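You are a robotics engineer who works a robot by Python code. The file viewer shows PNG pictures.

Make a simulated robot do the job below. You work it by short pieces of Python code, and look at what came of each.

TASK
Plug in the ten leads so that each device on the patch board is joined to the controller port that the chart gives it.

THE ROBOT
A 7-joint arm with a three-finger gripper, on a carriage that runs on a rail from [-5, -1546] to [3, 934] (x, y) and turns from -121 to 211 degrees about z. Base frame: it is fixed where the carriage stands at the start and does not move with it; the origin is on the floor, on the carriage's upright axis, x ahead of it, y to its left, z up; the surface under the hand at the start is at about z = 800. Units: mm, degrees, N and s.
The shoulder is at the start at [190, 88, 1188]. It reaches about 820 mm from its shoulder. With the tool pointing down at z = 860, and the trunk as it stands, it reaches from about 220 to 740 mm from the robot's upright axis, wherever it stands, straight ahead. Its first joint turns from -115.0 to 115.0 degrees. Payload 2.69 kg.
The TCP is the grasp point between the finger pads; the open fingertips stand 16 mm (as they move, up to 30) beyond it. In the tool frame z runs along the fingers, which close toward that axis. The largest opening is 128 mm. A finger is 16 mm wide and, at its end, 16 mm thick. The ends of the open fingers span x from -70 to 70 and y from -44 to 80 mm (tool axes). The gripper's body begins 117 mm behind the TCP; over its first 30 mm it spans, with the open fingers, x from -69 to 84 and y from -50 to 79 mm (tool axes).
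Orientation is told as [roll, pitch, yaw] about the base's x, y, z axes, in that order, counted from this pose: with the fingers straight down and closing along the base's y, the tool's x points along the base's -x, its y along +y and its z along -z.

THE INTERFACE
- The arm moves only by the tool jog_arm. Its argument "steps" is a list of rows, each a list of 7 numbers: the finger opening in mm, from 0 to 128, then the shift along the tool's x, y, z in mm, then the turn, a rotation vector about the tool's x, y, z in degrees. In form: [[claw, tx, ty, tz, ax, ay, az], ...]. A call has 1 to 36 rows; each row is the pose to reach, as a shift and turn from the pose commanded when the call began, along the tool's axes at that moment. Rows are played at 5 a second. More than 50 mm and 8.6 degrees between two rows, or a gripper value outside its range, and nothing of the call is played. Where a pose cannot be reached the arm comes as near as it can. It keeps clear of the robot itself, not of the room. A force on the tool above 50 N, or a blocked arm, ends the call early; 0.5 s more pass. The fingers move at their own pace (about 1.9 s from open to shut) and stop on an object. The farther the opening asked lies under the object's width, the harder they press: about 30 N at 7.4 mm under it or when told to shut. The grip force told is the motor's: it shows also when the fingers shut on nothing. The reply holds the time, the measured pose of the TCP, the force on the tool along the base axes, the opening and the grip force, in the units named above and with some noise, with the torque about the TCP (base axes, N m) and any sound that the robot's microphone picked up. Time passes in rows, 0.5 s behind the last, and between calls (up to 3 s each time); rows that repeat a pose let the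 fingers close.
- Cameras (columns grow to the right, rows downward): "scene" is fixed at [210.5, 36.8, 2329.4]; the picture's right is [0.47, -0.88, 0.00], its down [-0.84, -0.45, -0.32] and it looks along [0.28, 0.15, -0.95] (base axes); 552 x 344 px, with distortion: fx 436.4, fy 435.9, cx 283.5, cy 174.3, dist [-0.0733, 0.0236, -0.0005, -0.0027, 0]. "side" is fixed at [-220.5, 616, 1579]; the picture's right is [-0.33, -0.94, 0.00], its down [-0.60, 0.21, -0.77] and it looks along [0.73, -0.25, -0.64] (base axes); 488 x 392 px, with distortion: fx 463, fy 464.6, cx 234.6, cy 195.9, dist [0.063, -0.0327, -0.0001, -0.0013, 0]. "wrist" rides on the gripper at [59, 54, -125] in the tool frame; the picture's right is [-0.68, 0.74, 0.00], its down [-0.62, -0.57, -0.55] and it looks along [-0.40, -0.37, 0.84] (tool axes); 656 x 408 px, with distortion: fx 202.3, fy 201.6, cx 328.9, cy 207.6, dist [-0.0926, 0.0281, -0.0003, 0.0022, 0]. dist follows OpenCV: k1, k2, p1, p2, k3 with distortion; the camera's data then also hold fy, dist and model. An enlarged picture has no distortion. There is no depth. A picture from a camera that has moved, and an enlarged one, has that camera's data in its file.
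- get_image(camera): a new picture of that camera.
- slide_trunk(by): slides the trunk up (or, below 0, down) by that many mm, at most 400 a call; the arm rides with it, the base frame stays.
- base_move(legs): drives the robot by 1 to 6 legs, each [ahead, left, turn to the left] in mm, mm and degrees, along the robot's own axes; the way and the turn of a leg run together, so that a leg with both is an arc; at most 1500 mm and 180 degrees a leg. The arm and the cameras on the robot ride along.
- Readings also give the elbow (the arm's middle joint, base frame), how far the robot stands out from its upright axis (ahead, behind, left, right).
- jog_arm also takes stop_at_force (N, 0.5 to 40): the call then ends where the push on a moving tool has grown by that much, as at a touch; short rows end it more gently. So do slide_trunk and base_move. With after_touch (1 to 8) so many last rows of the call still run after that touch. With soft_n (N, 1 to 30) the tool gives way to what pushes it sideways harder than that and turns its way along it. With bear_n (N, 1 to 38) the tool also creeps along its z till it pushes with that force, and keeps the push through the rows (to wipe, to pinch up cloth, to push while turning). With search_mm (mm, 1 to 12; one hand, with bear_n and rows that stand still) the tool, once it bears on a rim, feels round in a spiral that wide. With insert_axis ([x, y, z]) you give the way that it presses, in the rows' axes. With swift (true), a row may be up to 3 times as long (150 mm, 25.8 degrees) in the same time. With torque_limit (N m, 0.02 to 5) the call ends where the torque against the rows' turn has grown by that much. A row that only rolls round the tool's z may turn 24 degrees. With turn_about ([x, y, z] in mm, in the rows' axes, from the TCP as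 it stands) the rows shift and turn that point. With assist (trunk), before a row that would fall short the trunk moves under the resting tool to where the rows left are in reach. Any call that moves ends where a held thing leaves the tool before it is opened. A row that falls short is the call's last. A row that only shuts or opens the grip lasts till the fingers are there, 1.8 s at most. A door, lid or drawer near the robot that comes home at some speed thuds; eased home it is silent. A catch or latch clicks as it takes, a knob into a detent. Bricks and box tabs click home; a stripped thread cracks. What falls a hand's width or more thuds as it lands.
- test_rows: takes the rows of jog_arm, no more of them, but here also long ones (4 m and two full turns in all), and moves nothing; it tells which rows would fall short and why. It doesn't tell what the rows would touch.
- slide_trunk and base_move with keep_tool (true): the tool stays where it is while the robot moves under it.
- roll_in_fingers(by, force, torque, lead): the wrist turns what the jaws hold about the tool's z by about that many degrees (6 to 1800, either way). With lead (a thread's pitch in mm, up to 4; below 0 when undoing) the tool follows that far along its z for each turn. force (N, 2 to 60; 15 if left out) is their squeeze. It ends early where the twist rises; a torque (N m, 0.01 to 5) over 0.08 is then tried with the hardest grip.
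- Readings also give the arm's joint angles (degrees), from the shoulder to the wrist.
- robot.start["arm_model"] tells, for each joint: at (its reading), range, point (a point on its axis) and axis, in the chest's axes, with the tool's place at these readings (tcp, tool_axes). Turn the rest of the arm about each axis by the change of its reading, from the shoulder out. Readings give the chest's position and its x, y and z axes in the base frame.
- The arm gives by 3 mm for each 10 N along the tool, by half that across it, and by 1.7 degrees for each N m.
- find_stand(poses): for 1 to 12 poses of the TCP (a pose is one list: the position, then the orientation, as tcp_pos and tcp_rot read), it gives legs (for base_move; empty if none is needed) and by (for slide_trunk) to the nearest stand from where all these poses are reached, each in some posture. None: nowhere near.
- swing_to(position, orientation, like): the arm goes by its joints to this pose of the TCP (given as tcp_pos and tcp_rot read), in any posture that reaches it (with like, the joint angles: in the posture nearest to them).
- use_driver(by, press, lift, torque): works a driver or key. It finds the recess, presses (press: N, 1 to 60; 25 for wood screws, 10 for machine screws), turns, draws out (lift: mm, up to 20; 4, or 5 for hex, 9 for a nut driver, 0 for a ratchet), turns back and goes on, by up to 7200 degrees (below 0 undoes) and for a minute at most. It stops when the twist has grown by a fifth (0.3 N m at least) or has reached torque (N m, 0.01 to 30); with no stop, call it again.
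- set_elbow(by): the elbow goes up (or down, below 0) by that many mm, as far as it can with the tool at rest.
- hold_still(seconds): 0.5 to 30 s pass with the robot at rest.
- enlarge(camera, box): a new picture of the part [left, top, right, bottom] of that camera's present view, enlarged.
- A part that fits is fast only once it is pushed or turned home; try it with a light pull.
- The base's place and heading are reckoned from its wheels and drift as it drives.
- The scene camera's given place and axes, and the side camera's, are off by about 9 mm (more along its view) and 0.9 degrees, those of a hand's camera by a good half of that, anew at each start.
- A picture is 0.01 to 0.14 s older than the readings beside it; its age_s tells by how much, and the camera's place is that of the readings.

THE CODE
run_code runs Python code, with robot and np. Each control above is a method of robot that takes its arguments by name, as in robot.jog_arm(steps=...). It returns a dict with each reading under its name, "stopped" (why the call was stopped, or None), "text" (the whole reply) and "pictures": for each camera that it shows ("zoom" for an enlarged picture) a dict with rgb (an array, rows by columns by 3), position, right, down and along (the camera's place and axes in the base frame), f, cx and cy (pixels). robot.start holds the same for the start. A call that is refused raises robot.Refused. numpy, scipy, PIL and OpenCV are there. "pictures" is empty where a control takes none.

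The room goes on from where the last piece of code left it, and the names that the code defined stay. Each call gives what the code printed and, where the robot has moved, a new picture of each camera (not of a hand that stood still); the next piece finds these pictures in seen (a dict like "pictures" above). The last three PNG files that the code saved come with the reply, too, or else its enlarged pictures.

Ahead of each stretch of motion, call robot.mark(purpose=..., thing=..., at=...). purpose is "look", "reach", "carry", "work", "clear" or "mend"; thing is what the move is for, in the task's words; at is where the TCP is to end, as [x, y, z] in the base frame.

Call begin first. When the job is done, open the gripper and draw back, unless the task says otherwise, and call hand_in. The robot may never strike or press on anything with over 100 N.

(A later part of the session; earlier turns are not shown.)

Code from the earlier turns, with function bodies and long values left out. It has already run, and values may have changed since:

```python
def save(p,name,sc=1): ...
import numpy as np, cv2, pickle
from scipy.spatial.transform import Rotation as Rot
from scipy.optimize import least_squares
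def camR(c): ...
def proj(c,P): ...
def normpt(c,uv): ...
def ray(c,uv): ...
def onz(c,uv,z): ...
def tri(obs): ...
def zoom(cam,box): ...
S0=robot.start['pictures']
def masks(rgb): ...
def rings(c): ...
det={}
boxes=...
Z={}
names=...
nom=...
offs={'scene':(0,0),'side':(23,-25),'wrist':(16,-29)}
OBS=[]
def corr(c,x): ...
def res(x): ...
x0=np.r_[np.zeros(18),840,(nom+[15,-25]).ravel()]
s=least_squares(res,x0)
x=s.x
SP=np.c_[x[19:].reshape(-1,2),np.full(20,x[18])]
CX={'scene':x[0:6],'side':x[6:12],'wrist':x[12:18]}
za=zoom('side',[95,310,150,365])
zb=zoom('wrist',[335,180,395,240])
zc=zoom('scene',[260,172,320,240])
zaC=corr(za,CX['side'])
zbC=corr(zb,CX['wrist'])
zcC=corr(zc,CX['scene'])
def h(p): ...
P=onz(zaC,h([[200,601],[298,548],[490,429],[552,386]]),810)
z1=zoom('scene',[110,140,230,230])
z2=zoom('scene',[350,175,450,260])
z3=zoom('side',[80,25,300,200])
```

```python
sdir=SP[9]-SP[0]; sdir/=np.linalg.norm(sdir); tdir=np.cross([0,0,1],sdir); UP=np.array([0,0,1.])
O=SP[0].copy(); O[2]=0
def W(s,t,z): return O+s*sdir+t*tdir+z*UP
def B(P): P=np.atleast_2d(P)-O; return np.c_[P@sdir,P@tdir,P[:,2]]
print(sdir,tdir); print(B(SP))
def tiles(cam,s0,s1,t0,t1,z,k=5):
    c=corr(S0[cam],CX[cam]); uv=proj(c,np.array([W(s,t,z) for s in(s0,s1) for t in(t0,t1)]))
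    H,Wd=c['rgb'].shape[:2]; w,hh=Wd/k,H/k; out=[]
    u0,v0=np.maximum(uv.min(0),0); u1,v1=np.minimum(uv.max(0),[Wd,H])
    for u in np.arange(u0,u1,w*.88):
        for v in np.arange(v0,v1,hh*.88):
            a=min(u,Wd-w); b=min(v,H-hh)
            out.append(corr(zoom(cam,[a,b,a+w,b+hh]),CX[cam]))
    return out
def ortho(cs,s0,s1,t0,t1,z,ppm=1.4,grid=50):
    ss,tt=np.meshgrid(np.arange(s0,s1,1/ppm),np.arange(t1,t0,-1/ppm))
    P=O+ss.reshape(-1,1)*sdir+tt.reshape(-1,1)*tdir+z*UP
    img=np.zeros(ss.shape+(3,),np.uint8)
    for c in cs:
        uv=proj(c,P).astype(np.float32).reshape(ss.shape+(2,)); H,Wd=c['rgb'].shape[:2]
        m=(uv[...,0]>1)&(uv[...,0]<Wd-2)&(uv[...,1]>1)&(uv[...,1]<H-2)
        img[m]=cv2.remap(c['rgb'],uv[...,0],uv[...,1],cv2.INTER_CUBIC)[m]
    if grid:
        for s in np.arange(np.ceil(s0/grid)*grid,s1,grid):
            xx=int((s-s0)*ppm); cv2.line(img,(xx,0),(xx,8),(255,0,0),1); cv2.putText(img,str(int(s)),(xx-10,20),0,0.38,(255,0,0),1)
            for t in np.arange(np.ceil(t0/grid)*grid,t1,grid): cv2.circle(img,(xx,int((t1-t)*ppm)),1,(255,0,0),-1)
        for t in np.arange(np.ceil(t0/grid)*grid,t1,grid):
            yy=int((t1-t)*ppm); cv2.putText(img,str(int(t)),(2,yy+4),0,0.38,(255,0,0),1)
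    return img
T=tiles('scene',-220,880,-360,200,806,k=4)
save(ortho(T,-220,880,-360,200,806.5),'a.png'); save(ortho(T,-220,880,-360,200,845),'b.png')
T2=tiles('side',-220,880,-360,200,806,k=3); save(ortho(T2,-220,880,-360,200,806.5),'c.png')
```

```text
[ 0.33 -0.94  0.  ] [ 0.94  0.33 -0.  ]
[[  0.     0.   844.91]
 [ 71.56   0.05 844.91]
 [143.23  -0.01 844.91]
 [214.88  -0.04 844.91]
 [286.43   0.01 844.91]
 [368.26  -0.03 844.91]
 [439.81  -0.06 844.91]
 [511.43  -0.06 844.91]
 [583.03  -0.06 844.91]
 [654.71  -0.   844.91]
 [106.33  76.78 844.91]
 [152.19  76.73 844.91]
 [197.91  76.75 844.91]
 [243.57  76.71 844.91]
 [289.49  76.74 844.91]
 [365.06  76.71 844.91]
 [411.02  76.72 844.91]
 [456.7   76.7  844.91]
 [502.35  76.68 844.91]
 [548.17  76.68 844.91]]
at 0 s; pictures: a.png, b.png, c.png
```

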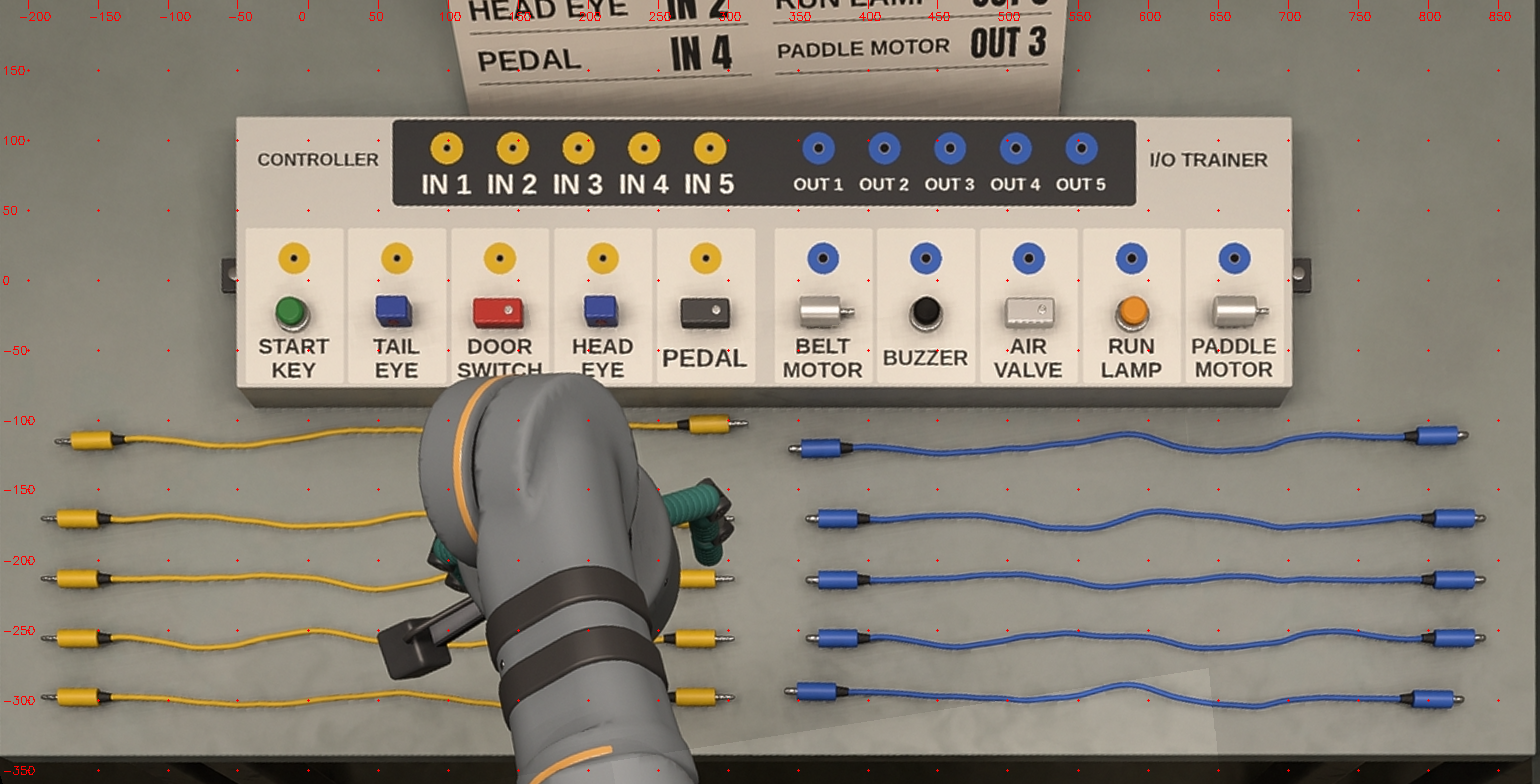

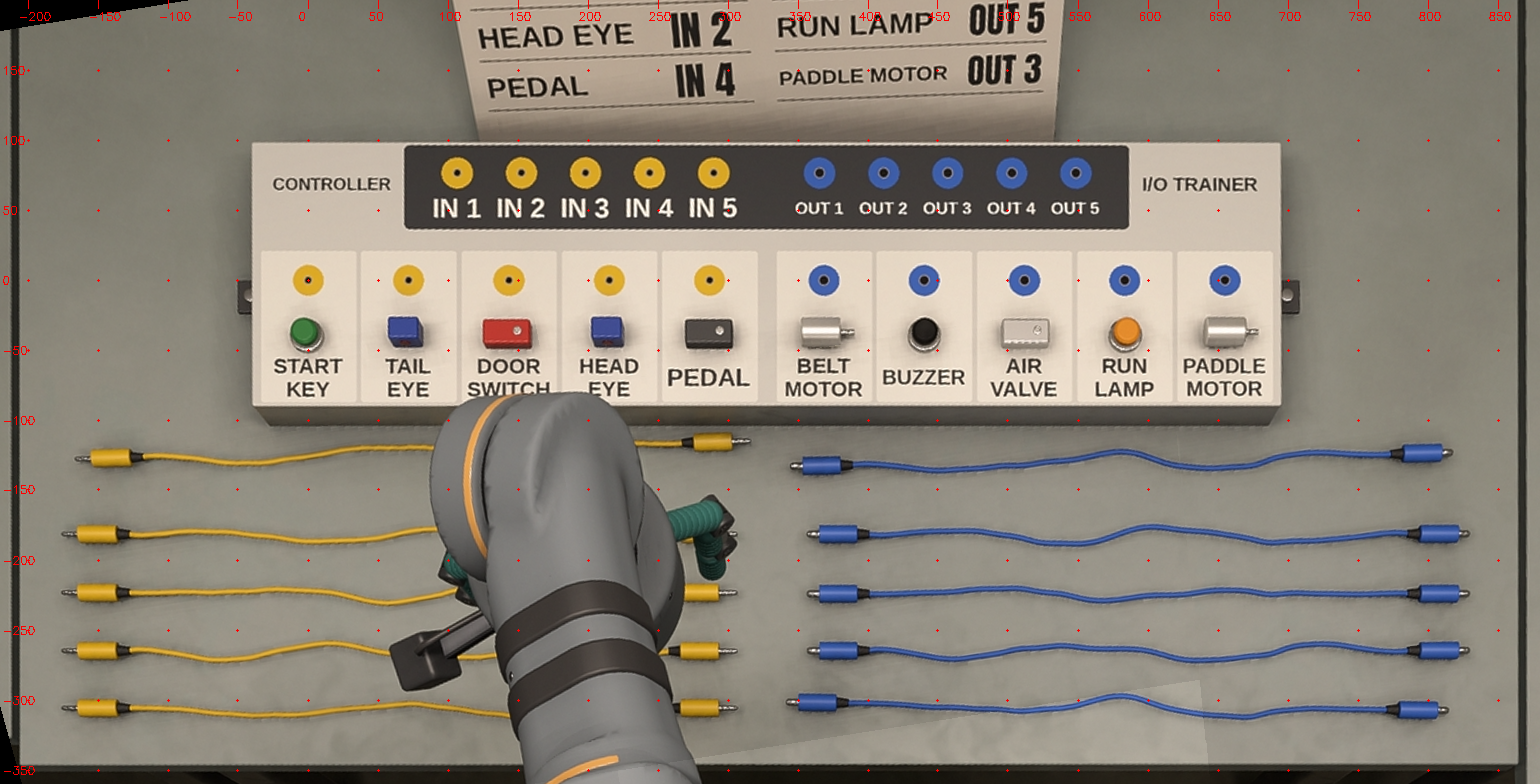

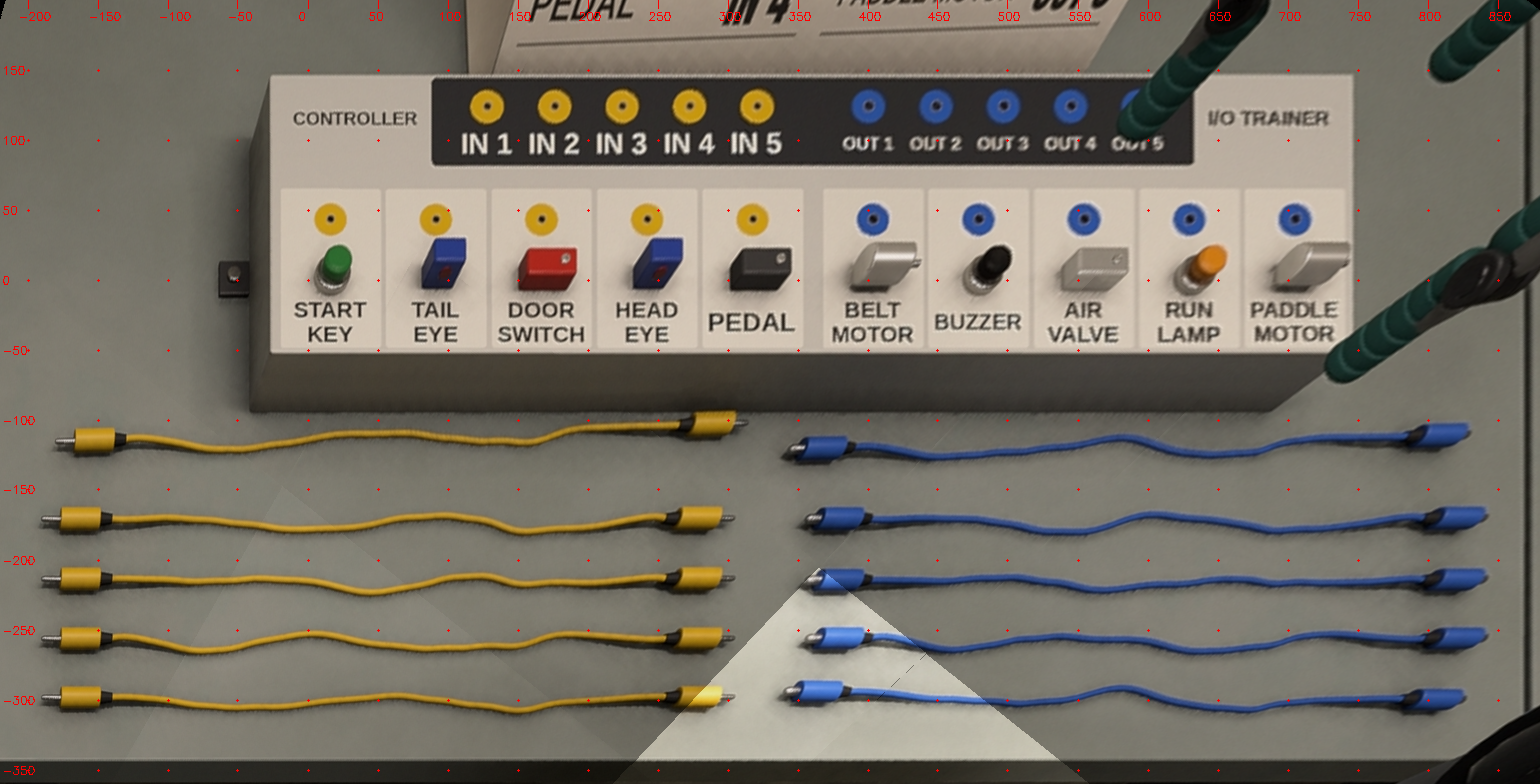

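```python
AM=robot.start['arm_model']; Q0=np.array(AM['at']); QR=np.array(AM['range']); JP=np.array(AM['point']); JA=np.array(AM['axis']); JA/=np.linalg.norm(JA,axis=1)[:,None]
TCP0=np.array(AM['tcp']); RT0=Rot.from_matrix(np.array(AM['tool_axes']).T).as_matrix()
def rv(a): return Rot.from_rotvec(np.radians(a)).as_matrix()
def _rod(k,a):
    K=np.array([[0,-k[2],k[1]],[k[2],0,-k[0]],[-k[1],k[0],0]]); return np.eye(3)+np.sin(a)*K+(1-np.cos(a))*K@K
def fk(q,st,full=False):
    # st=(x,y,heading,chest z)
    R=_rod([0,0,1],np.radians(st[2])); p=np.array([st[0],st[1],st[3]],float); pts=[];axs=[]
    for i in range(7):
        pts.append(R@JP[i]+p); axs.append(R@JA[i])
        Ri=_rod(JA[i],np.radians(q[i]-Q0[i])); p=p+R@(JP[i]-Ri@JP[i]); R=R@Ri
    return (R@TCP0+p,R@RT0,np.array(pts),np.array(axs)) if full else (R@TCP0+p,R@RT0)
def ik(P,R,st,q,it=60):
    q=np.array(q,float)
    for _ in range(it):
        p,Rr,pts,axs=fk(q,st,True); e=np.r_[P-p,200*Rot.from_matrix(R@Rr.T).as_rotvec()]
        if np.linalg.norm(e)<0.1: break
        J=np.r_[np.cross(axs,p-pts).T,200*axs.T]
        dq=np.degrees(J.T@np.linalg.solve(J@J.T+25*np.eye(6),e)); m=np.abs(dq).max()
        q=np.clip(q+dq*min(1,15/m),QR[:,0],QR[:,1])
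    return q,np.linalg.norm(e)
RB=np.diag([-1.,1,-1])
def rpy2R(r): return Rot.from_euler('xyz',r,degrees=True).as_matrix()@RB
def R2rpy(R): return Rot.from_matrix(R@RB.T).as_euler('xyz',degrees=True)
def az(a): return np.array([np.cos(np.radians(a)),np.sin(np.radians(a)),0])
def Rtool(a,tilt):
    # a: azimuth of the single finger's side; tilt>0: pick (fingers point toward a), tilt<0: insert (hand leans toward a)
    c,s_=np.cos(np.radians(tilt)),np.sin(np.radians(tilt)); z=-c*UP+s_*az(a); y=c*az(a)+s_*UP
    return np.c_[np.cross(y,z),y,z]
PIN=np.array([0,-8.5,22.])
AS=np.degrees(np.arctan2(sdir[1],sdir[0]))%360; print(AS)
rng=np.random.default_rng(0)
def sols(Pp,R,st,n=25):
    P=Pp-R@PIN; out=[]
    for _ in range(n):
        q=np.r_[0,0,50,50,rng.uniform(-160,160,3)]; q,e=ik(P,R,st,q)
        if e<0.5 and not any(np.abs(q[4:]-o[4:]).max()<45 for o in out): out.append(q)
    return out
for nm,Pp,R in [('bl in2',W(385,-170,808),Rtool(AS-180,55)),('bl out2',W(805,-170,808),Rtool(AS,55)),('bl out1',W(797,-111,808),Rtool(AS,55)),('bl out5',W(795,-299,808),Rtool(AS,55)),
   ('OUT5',SP[19]+[0,0,24],Rtool(180,-35)),('RUN',SP[8]+[0,0,24],Rtool(140,-35)),('y out1',W(-145,-114,808),Rtool(AS-180,55)),('y in3',W(272,-213,808),Rtool(AS,55)),('IN3',SP[12]+[0,0,24],Rtool(170,-35))]:
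    w=Pp-R@PIN-280*R[:,2]; print(nm,'wrist',w)
    for dy in(-200,0,200):
        for q in sols(Pp,R,(0,w[1]+dy,np.degrees(np.arctan2(-dy,w[0])),1130),10): print('   ',dy,q.round(0))
```

```text
289.3280170469995
bl in2 wrist [703.18 -43.83 988.18]
    0 [  9. -11.  86.  44.  25.  94. -70.]
    0 [ 17. -23.  89.  37. -97. -95. 171.]
    0 [ -23.   29.  105.    2.  -88. -125. -165.]
bl out2 wrist [681.66  17.52 988.18]
    -200 [ 20. -26. 100.  13. -85.  95. 172.]
    -200 [-20.  26. 100.  13. 145. -83.  38.]
    -200 [  -2.    3.   88.   40.  -85.   79. -171.]
    0 [-20.  26.  83.  53. 116. -57.  49.]
    0 [-37.  48.  97.  20. -81.  60. 172.]
    0 [ -31.   40.   88.   40.  -89.   57. -172.]
    200 [ -2.   3.  88.  40. 116. -50.  33.]
    200 [-17.  22. 105.   3. -72.  55. 156.]
bl out1 wrist [734.68  44.6  988.18]
bl out5 wrist [556.62 -15.74 988.18]
    -200 [  69.  -86.   90.   35.  -82.   99. -172.]
    -200 [ 72. -89. 101.  12. -87. 111. 172.]
    -200 [  6.  -9.  68.  96. 122. -67.  90.]
    -200 [-71.  88. 105.   2. 144. -79.  27.]
    -200 [  -4.    5.   68.   96.  -99.   66. -126.]
    0 [-20.  29.  67. 103.  85. -59.  94.]
    0 [  -2.    2.   66.  107. -122.   62. -115.]
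    0 [  84. -102.   99.   14.  -84.   90.  172.]
    0 [  80.  -98.   89.   38.  -85.   82. -172.]
    200 [ 12. -16.  69.  95.  82. -55.  86.]
    200 [-71.  88. 105.   2. 138. -41. -12.]
    200 [ 72. -89.  98.  18. -82.  69. 172.]
OUT5 wrist [ 729.51  112.69 1111.42]
    0 [  17.  -22.   91.    2.  -20.   61. -100.]
    0 [ -17.   22.   91.    3. -160.  -60.  100.]
RUN wrist [ 710.79  170.21 1111.42]
    -200 [  6.  -7.  90.   5. -54.  81. -48.]
    0 [  4.  -5.  68.  55. -50.  42. -32.]
    0 [-24.  31.  73.  42. 162. -45. 154.]
    200 [ 10. -14.  85.  15. -36.  58. -69.]
y out1 wrist [580.6  474.83 988.18]
    -200 [ 26. -36.  73.  81. -82. -65. 140.]
    -200 [ -5.   7.  70.  89.  55.  69. -84.]
    -200 [  64.  -80.   98.   17.  -97.  -75. -172.]
    0 [-37.  50.  71.  86.  24.  82. -93.]
    0 [ -76.   93.  101.   11.  -90. -131. -172.]
    0 [  3.  -4.  67. 100. -96. -70. 123.]
    0 [ 74. -92. 105.   2.  26.  98. -45.]
    200 [ 27. -37.  73.  81.  26.  83. -89.]
    200 [ -26.   36.   73.   81. -119.  -90.  134.]
y in3 wrist [464.67 506.25 988.18]
    -200 [  11.  -17.   64.  120. -100.   64. -103.]
    -200 [-102.  120.  105.    2.  145.  -82.   30.]
    -200 [ -8.  12.  64. 120. 104. -65. 113.]
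    0 [ 21. -33.  64. 127.  94. -67. 121.]
    0 [-106.  124.   82.   56. -101.   47. -158.]
    0 [  -4.    7.   64.  130. -140.   72.  -94.]
    200 [ -1.   2.  64. 121.  63. -69. 113.]
    200 [  31.  -46.   65.  112. -133.   63. -110.]
    200 [-100.  118.   90.   35.  104.  -28.   17.]
IN3 wrist [ 616.39  474.51 1111.42]
    -200 [  3.  -3.  55.  85. -68.  21.  -9.]
    -200 [-44.  57.  66.  59. 164. -26. 130.]
    -200 [ 58. -72.  91.   2. -46.  73. -60.]
    0 [  -8.   12.   50.   96. -110.    5.   23.]
    0 [-24.  33.  53.  90. 164.  -3. 108.]
    0 [  -8.   10.   50.   96.   72.   -5. -154.]
    0 [-18.  25.  52.  93. 102.  -2. 172.]
    0 [-22.  31.  52.  91. -35.   2. -55.]
    200 [ -58.   72.   91.    2. -147.  -64.   79.]
    200 [  -9.   12.   55.   84. -130.  -10.   37.]
    200 [ 28. -37.  59.  75.  -7.  12. -88.]
at 0 s; pictures: none, as the robot has not moved
```

```python
zs=corr(zoom('scene',[225,35,365,125]),CX['scene']); zd=corr(z3,CX['side'])
CH=[tri([(zs,[48,43]),(zd,h([75,222]))]),tri([(zs,[513,93]),(zd,h([638,46]))])]
print('chart top',B(np.array(CH)))
print('chart low-left', B(tri([(zs,[48,303]),(zd,h([243,650]))])))
RZ120=rv([0,0,120])
def Rg2t(Rg): return Rg@RZ120
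def Rt2g(Rt): return Rt@RZ120.T
class St: pass
st=St(); st.r=robot.start; st.P=np.array(robot.start['tcp_pos']); st.R=rpy2R(robot.start['tcp_rot']); st.w=128
def meas(r=None):
    r=r or st.r; return np.array(r['tcp_pos'],float),rpy2R(r['tcp_rot'])
def stand(r=None):
    r=r or st.r; c=r['chest position']; ax=np.array(r['chest axes']); return (c[0],c[1],r['robot x, y, heading'][2],c[2])
print(fk(robot.start['joint angles'],stand()))
print(robot.start['tcp_pos'],robot.start['chest axes'],type(robot.start['tcp_pos']))
# candidate: first pick and first insertions from a stand at y=200
stn=(0,200,0,1080); q=np.array([-25,0,50,80,0,70,40.])
for nm,Pp,R in [('Y3 out',W(-152,-213,808),Rtool(AS-180,55)),('DOOR',SP[2]+[0,0,24],Rtool(254,-35)),('DOOR L',SP[2]+[0,0,24],Rtool(144,-35)),('Y3 in',W(266,-213,808),Rtool(AS,55)),('IN1',SP[10]+[0,0,24],Rtool(200,-35)),('IN5',SP[14]+[0,0,24],Rtool(200,-35)),('Y1 out',W(-145,-114,808),Rtool(AS-180,55)),('PEDAL',SP[4]+[0,0,24],Rtool(254,-35))]:
    q2,e=ik(Pp-R@PIN,Rg2t(R),stn,q,200); print(nm,q2.round(0),round(e,1))
```

```text
chart top [[ 114.12  250.32 1064.67]
 [ 531.24  267.23 1063.52]]
chart low-left [[116.5  110.16 839.12]]
(array([ 428.6 ,  246.57, 1172.39]), array([[-1.  ,  0.01,  0.  ],
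       [ 0.01,  1.  , -0.  ],
       [-0.  , -0.  , -1.  ]]))
[425.3, 248.8, 1171.7] [[1.0, 0.0, 0.0], [0.0, 1.0, 0.0], [0.0, 0.0, 1.0]] <class 'list'>
Y3 out [-37.  10.  56. 113.  73.  64.  26.] 0.0
DOOR [  3. -16.  51.  78.  35.  50. -78.] 0.1
DOOR L [-44.   9.  55.  69. -60.  60. 111.] 0.0
Y3 in [-10. -39.  59. 101. -73.  78. -11.] 0.1
IN1 [-28.   2.  50.  81. -18.  17.  45.] 0.0
IN5 [-3. -8. 51. 79. 14. 19.  0.] 0.0
Y1 out [-34.   8.  66.  81.  55.  68.  51.] 0.0
PEDAL [  9.  -8.  60.  60.  22.  69. -86.] 0.1
at 0 s; pictures: 049_zoom.png
```

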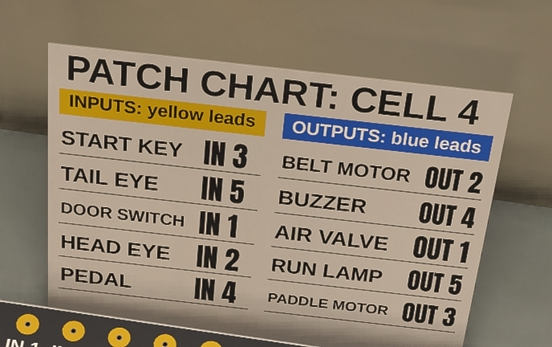

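```python
rs=[robot.get_image(camera='wrist') for _ in range(4)]
print(rs[0].keys())
for r in rs: print(r.get('tcp_pos'),r.get('tcp_rot'),r.get('force'),r['pictures']['wrist']['position'],r['pictures']['wrist']['along']*100)
print(rs[0]['text'])
```

```text
dict_keys(['stopped', 'text', 'taken', 'pictures'])
None None None [ 366.3  304.3 1297. ] [ 40.43 -37.27 -83.52]
None None None [ 366.3  304.3 1297. ] [ 40.43 -37.27 -83.52]
None None None [ 366.3  304.3 1297. ] [ 40.43 -37.27 -83.52]
None None None [ 366.3  304.3 1297. ] [ 40.43 -37.27 -83.52]
taken
at 0 s; pictures: none, as the robot has not moved
```

```python
from scipy.interpolate import PchipInterpolator
from scipy.spatial.transform import Slerp
LOG=[]
def show(r):
    print('t',r['time'],'stop',r['stopped'],'P',r['tcp_pos'],r['tcp_rot'],'F',r['force'],'T',r['wrist_torque'],'w',r['width'],'g',r['grip_force'],'q',r['joint angles'],'chest',r['chest position'])
    ex=[l for l in r['text'].split('\n') if l.split(':')[0] not in('time','tcp_pos','tcp_rot','force','wrist_torque','width','grip_force','joint angles','elbow','trunk travel left (down, up)','robot x, y, heading','stands out','chest position','chest axes')]
    if ex: print('   ',ex)
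def resync(r):
    st.r=r; st.P,st.R=meas(r); LOG.append(r); show(r); return r
def rows_of(poses):
    return [[float(np.clip(w,0,128))]+[float(v) for v in np.r_[st.R.T@(P-st.P),np.degrees(Rot.from_matrix(st.R.T@R).as_rotvec())]] for P,R,w in poses]
def play(poses,**kw):
    r=robot.jog_arm(steps=rows_of(poses),**kw); st.r=r; LOG.append(r); st.w=poses[-1][2]
    P,R=meas(r)
    if r['stopped']: st.P,st.R=P,R
    else: st.P,st.R=poses[-1][0].copy(),poses[-1][1].copy()
    show(r); print('    err',P-st.P,np.degrees(Rot.from_matrix(R@st.R.T).as_rotvec()))
    return r
def cur():
    Rg=Rt2g(st.R); return st.P+Rg@PIN,Rg
def path(wps,v=42,om=7.3,ease=2.0):
    # wps: (pinch point, G rotation, opening); starts at the commanded pose
    p0,R0=cur(); wps=[(p0,R0,st.w)]+list(wps)
    Ps=np.array([w[0] for w in wps]); Rs=Rot.from_matrix([w[1] for w in wps]); ws=np.array([w[2] for w in wps],float)
    d=np.maximum(np.maximum(np.linalg.norm(np.diff(Ps,axis=0),axis=1)/v,np.degrees((Rs[1:]*Rs[:-1].inv()).magnitude())/om),0.3)
    u=np.r_[0,np.cumsum(d)]; uu=np.linspace(0,u[-1],600)
    fp=PchipInterpolator(u,Ps); fr=Slerp(u,Rs); fw=PchipInterpolator(u,ws)
    Rr=fr(uu); Tc=fp(uu)-Rr.apply(PIN)
    ds=np.maximum(np.maximum(np.linalg.norm(np.diff(Tc,axis=0),axis=1)/v,np.degrees((Rr[1:]*Rr[:-1].inv()).magnitude())/om),1e-6)
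    S=np.r_[0,np.cumsum(ds)]; n=max(int(np.ceil(S[-1]+ease)),2)
    tt=(np.arange(n)+.5); sp=np.minimum(1,np.minimum(tt,n-tt)/max(ease,1e-3)); sc=np.cumsum(sp)/sp.sum()*S[-1]
    un=np.interp(sc,S,uu); un[-1]=uu[-1]
    return [(fp(a)-fr(a).apply(PIN),Rg2t(fr(a).as_matrix()),float(fw(a))) for a in un]
def test(poses):
    r=robot.test_rows(steps=rows_of(poses)); print(len(poses),'rows:',r['text'])
Pp=W(-152.5,-213,808)
robot.mark(purpose='reach',thing='yellow lead for DOOR SWITCH, first plug',at=[float(v) for v in Pp-Rtool(AS-180,55)@PIN])
resync(robot.base_move(legs=[[0,200,0]])); resync(robot.slide_trunk(by=-125))
ps=path([(Pp+[0,0,45]-12*az(AS-180),Rtool(AS-180,55),30)]); test(ps)
```

```text
t 1.9 stop None P [427.6, 444.7, 1171.0] [0.0, -0.1, 0.0] F [-1.5, -0.5, 0.2] T [-0.01, 0.02, -0.03] w 128.0 g 0.1 q [-34.2, 0.0, 3.6, 104.7, -24.6, 85.1, 9.6] chest [0.9, 196.1, 1207.7]
t 4.0 stop None P [426.6, 445.0, 1047.6] [0.0, -0.1, 0.0] F [0.0, -0.2, 0.3] T [0.0, 0.02, 0.01] w 128.0 g 0.1 q [-34.3, 0.2, 3.6, 105.1, -24.5, 84.6, 9.6] chest [0.9, 196.5, 1083.9]
18 rows: every row is in reach
at 4 s; pictures: scene, wrist, side
```

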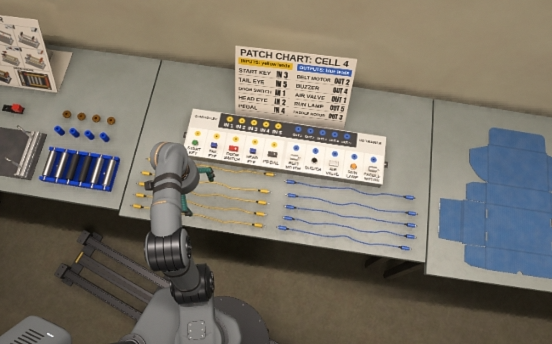

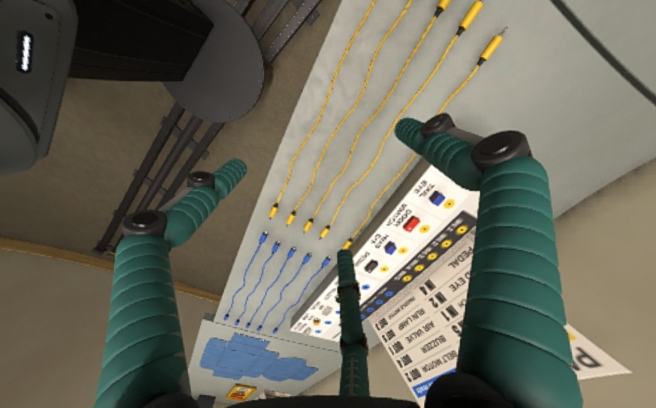

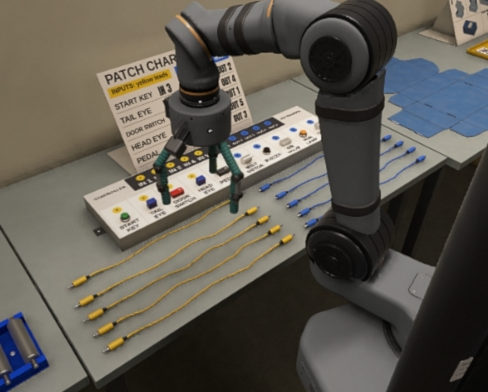

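```python
def corrw(c,x):
    c=dict(c); Rc=camR(c).T; Rn=Rc@rv(x[3:6]); c['position']=c['position']+Rc@x[:3]
    c['right'],c['down'],c['along']=Rn[:,0],Rn[:,1],Rn[:,2]; return c
Rc0=camR(S0['wrist']); HE=np.r_[Rc0@CX['wrist'][:3],Rc0@CX['wrist'][3:]]
def C(cam,c): return corrw(c,HE) if cam=='wrist' else corr(c,CX[cam])
def now(cam): return robot.get_image(camera=cam)['pictures'][cam]
def zat(cam,c,P,k=6):
    H,Wd=c['rgb'].shape[:2]; uv=proj(C(cam,c),P)[0]; w,hh=Wd/k,H/k
    a=np.clip(uv[0]-w/2,0,Wd-w); b=np.clip(uv[1]-hh/2,0,H-hh)
    return zoom(cam,[a,b,a+w,b+hh])
def inview(c,P,m=8):
    q=(np.atleast_2d(P)-c['position'])@camR(c).T; uv=proj(c,P); H,Wd=c['rgb'].shape[:2]
    return (q[:,2]>20)&(np.hypot(q[:,0],q[:,1])/np.maximum(q[:,2],1)<2.2)&(uv[:,0]>m)&(uv[:,0]<Wd-m)&(uv[:,1]>m)&(uv[:,1]<H-m)
def ringcentre(z,uv,ax):
    return uv
def rings2(z,zz):
    # ring centres with the perspective shift taken out: outline mapped to the board's plane
    out=[]
    for ci,m in enumerate(masks(z['rgb'])):
        cs,hi=cv2.findContours(m.astype(np.uint8),cv2.RETR_CCOMP,cv2.CHAIN_APPROX_NONE)
        if hi is None: continue
        for i,k in enumerate(cs):
            k=k[:,0,:].astype(float)
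            if hi[0][i][3]!=-1 or len(k)<30 or k.min()<2 or k[:,0].max()>m.shape[1]-3 or k[:,1].max()>m.shape[0]-3: continue
            d=ray(z,k)
            if d[:,2].max()>-0.15: continue
            P=onz(z,k,zz)[:,:2]; c0=P.mean(0)
            s=least_squares(lambda x:np.linalg.norm(P-x[:2],axis=1)-x[2],np.r_[c0,11.],loss='soft_l1',f_scale=0.3)
            if 9.5<s.x[2]<12.8 and np.percentile(np.abs(s.fun),90)<0.9: out.append((ci,proj(z,np.r_[s.x[:2],zz])[0],np.r_[s.x[:2],zz],s.x[2]))
    return out
WOBS=[]  # (view id, raw zoom camera, uv, socket)
VIEW=[0]
def collect(maxd=600,tol=12):
    c=now('wrist'); cc=C('wrist',c); VIEW[0]+=1; got={}
    dist=np.linalg.norm(SP-cc['position'],axis=1); vis=inview(cc,SP)&(dist<maxd); done=np.zeros(20,bool)
    for i in np.argsort(dist):
        if not vis[i] or done[i]: continue
        z=zat('wrist',c,SP[i],k=5); zc=C('wrist',z); done|=inview(zc,SP,60); done[i]=True
        for ci,uv,P,rad in rings2(zc,SP[0,2]):
            d=np.linalg.norm(SP-P,axis=1); j=d.argmin()
            if d[j]<tol and ci==((j%10)>=5) and j not in got:
                got[j]=P-SP[j]; WOBS.append((VIEW[0],{k:v for k,v in z.items() if k!='rgb'},uv,j))
    print('view',VIEW[0],{names[j]:tuple(np.round(v[:2],1).tolist()) for j,v in got.items()})
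    return got
for cam,z,uv,i in OBS:
    if cam=='wrist': WOBS.append((0,{k:v for k,v in z.items() if k!='rgb'},uv,i))
collect()
print(now('wrist')['position'], st.P+st.R@np.array([59,54,-125]))
r=play(ps)
collect()
c=now('wrist'); print(c['position'], st.P+st.R@np.array([59,54,-125]))
pp,Rg=cur()
za=zat('wrist',c,pp-[0,0,20],k=3); save(za,'a.png',1.6)
zb=zat('side',now('side'),pp-[0,0,10],k=6); save(zb,'b.png',2)
zc=zat('scene',now('scene'),pp-[0,0,10],k=6); save(zc,'c.png',2)
```

```text
view 1 {'TAIL': (-0.5, 0.1), 'PEDAL': (-0.3, 0.6), 'IN4': (-0.5, 0.5), 'IN3': (-0.6, 0.3), 'HEAD': (-0.3, 0.4), 'IN2': (-0.5, 0.2), 'IN1': (-0.6, 0.1), 'DOOR': (-0.3, 0.2), 'IN5': (-1.1, 1.0), 'OUT2': (-1.4, 1.7), 'OUT1': (-1.3, 1.4), 'BELT': (-0.8, 1.4)}
[ 367.5  499.3 1172.8] [ 367.38  499.   1172.5 ]
t 8.0 stop None P [412.8, 654.8, 872.4] [-36.0, 45.0, -116.3] F [-0.8, -0.2, 0.4] T [-0.04, 0.02, -0.02] w 29.9 g 0.0 q [-45.4, 23.2, 49.6, 113.1, 62.8, 65.9, 33.4] chest [0.9, 196.6, 1083.8]
    ["joints allow a turn about the tool's z of: [140.0, -210.0]"]
    err [ 0.04  0.54 -0.18] [-0.02  0.38 -0.11]
view 2 {}
[515.4 597.  963.3] [514.04 595.92 964.02]
at 8 s; pictures: scene, wrist, side, a.png, b.png, c.png
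```

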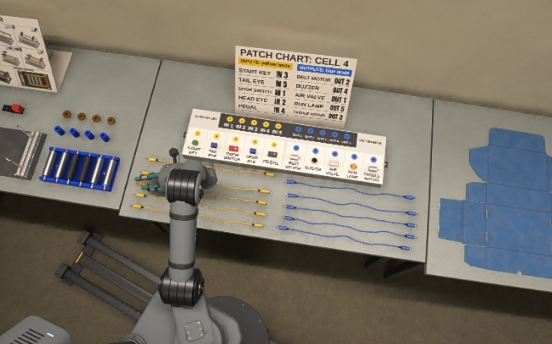

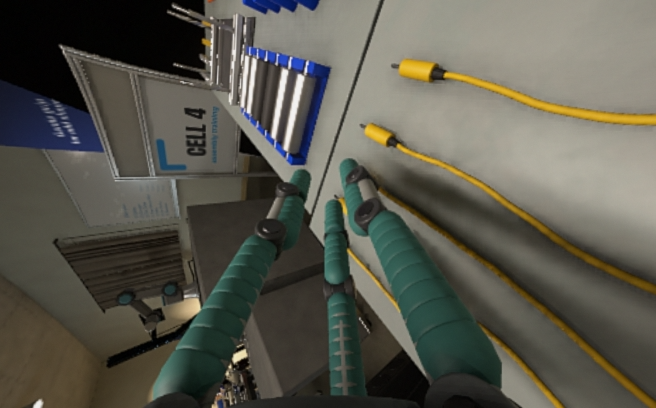

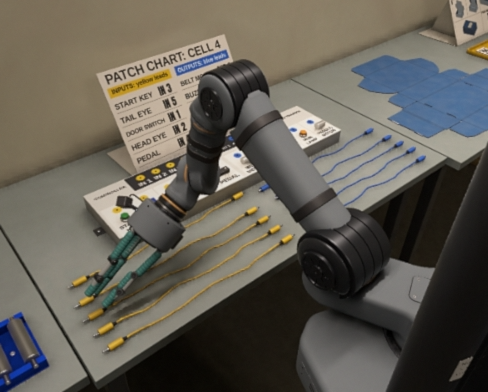

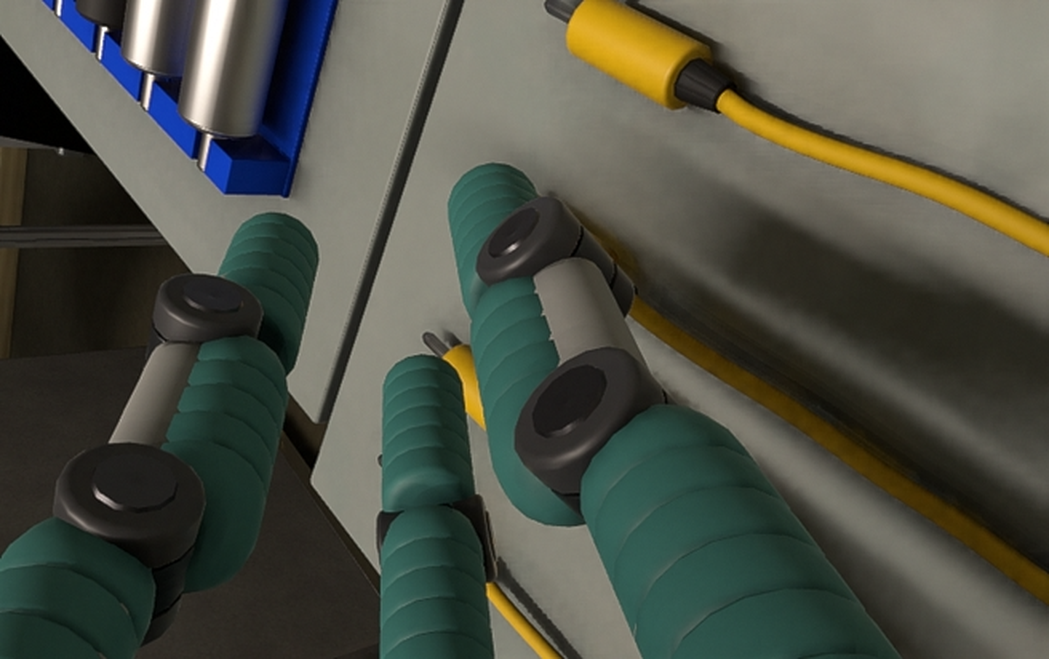

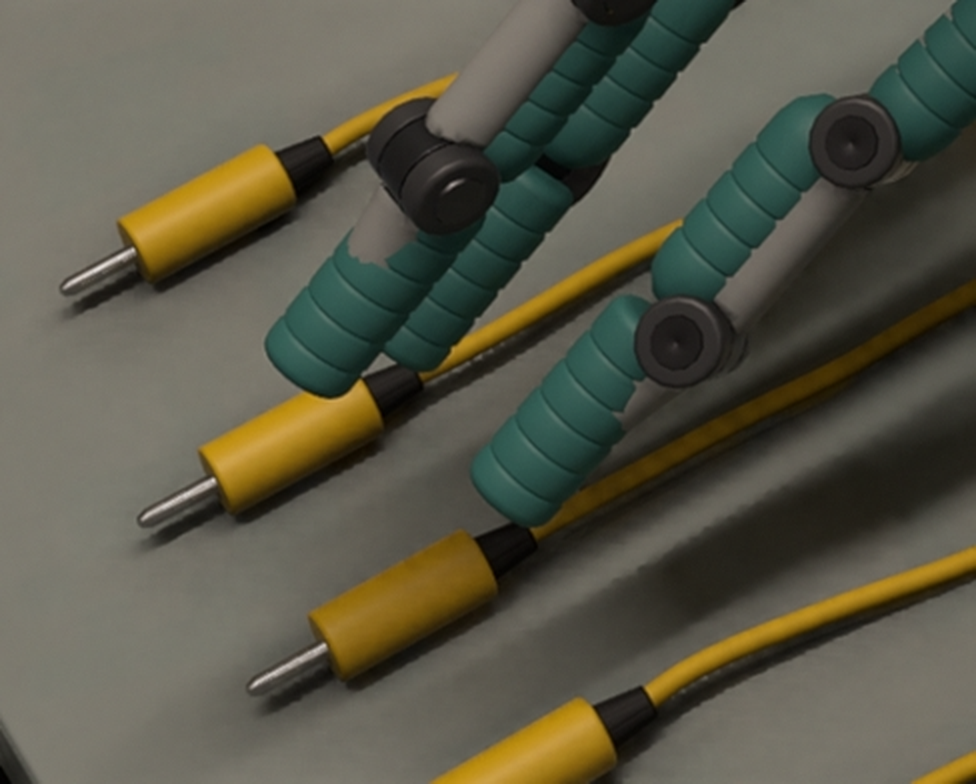

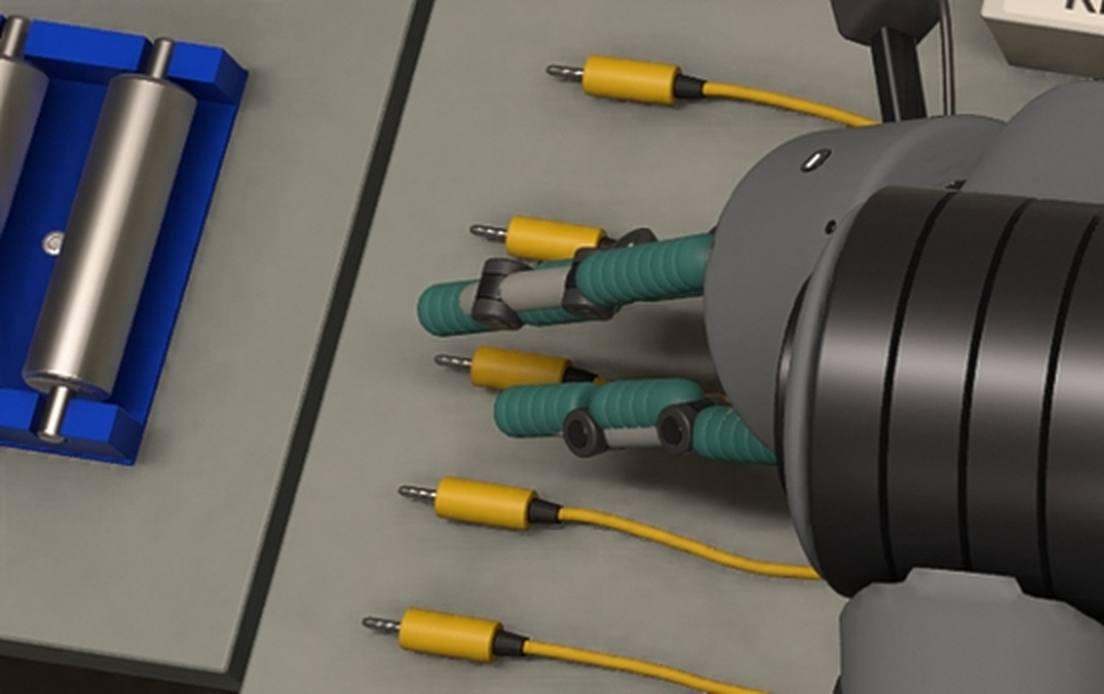

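```python
TH=np.linspace(0,2*np.pi,48,endpoint=False)
def basis(p):
    p=p/np.linalg.norm(p); a=np.cross(p,[0,0,1.]) if abs(p[2])<0.9 else np.cross(p,[1.,0,0]); a/=np.linalg.norm(a); return p,a,np.cross(p,a)
def lathe(F,p,prof):
    p,a,b=basis(p); ring=np.outer(np.cos(TH),a)+np.outer(np.sin(TH),b)
    return np.vstack([F+s*p+r*ring for s,r in prof])
def hull(c,pts): return cv2.convexHull(proj(c,pts).astype(np.float32))[:,0,:]
def fprof(fil=3.5,R=8,L=28): return [(-L,R)]+[(-fil+fil*np.sin(a),R-fil+fil*np.cos(a)) for a in np.linspace(0,np.pi/2,5)]
def fingers(P,R,w,zt,**k): 
    rho=w/2+8; return [lathe(P+R@np.array([rho*np.cos(a),rho*np.sin(a),zt]),R[:,2],fprof(**k)) for a in np.radians([90,210,330])]
def overlay(c,objs,name,sc=2,pts=(),crop=None):
    im=cv2.resize(c['rgb'],None,fx=sc,fy=sc,interpolation=cv2.INTER_CUBIC)
    for o in objs:
        hl=((hull(c,o)+.5)*sc-.5); cv2.polylines(im,[np.round(hl*8).astype(np.int32)],True,(255,0,255),1,cv2.LINE_AA,3)
    for P in pts:
        u=(proj(c,P)[0]+.5)*sc-.5; cv2.drawMarker(im,tuple(np.round(u).astype(int).tolist()),(255,0,0),cv2.MARKER_CROSS,9,1)
    if name: save(im,name)
    return im
P,R=meas()
cw=now('wrist'); za=zat('wrist',cw,P+R@[0,0,20],k=6)
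for cam,z,nm in(('wrist',za,'a.png'),('side',zb,'b.png'),('scene',zc,'c.png')):
    overlay(C(cam,z),fingers(P,R,29.9,30),nm)
```

```text
at 8 s; pictures: a.png, b.png, c.png
```

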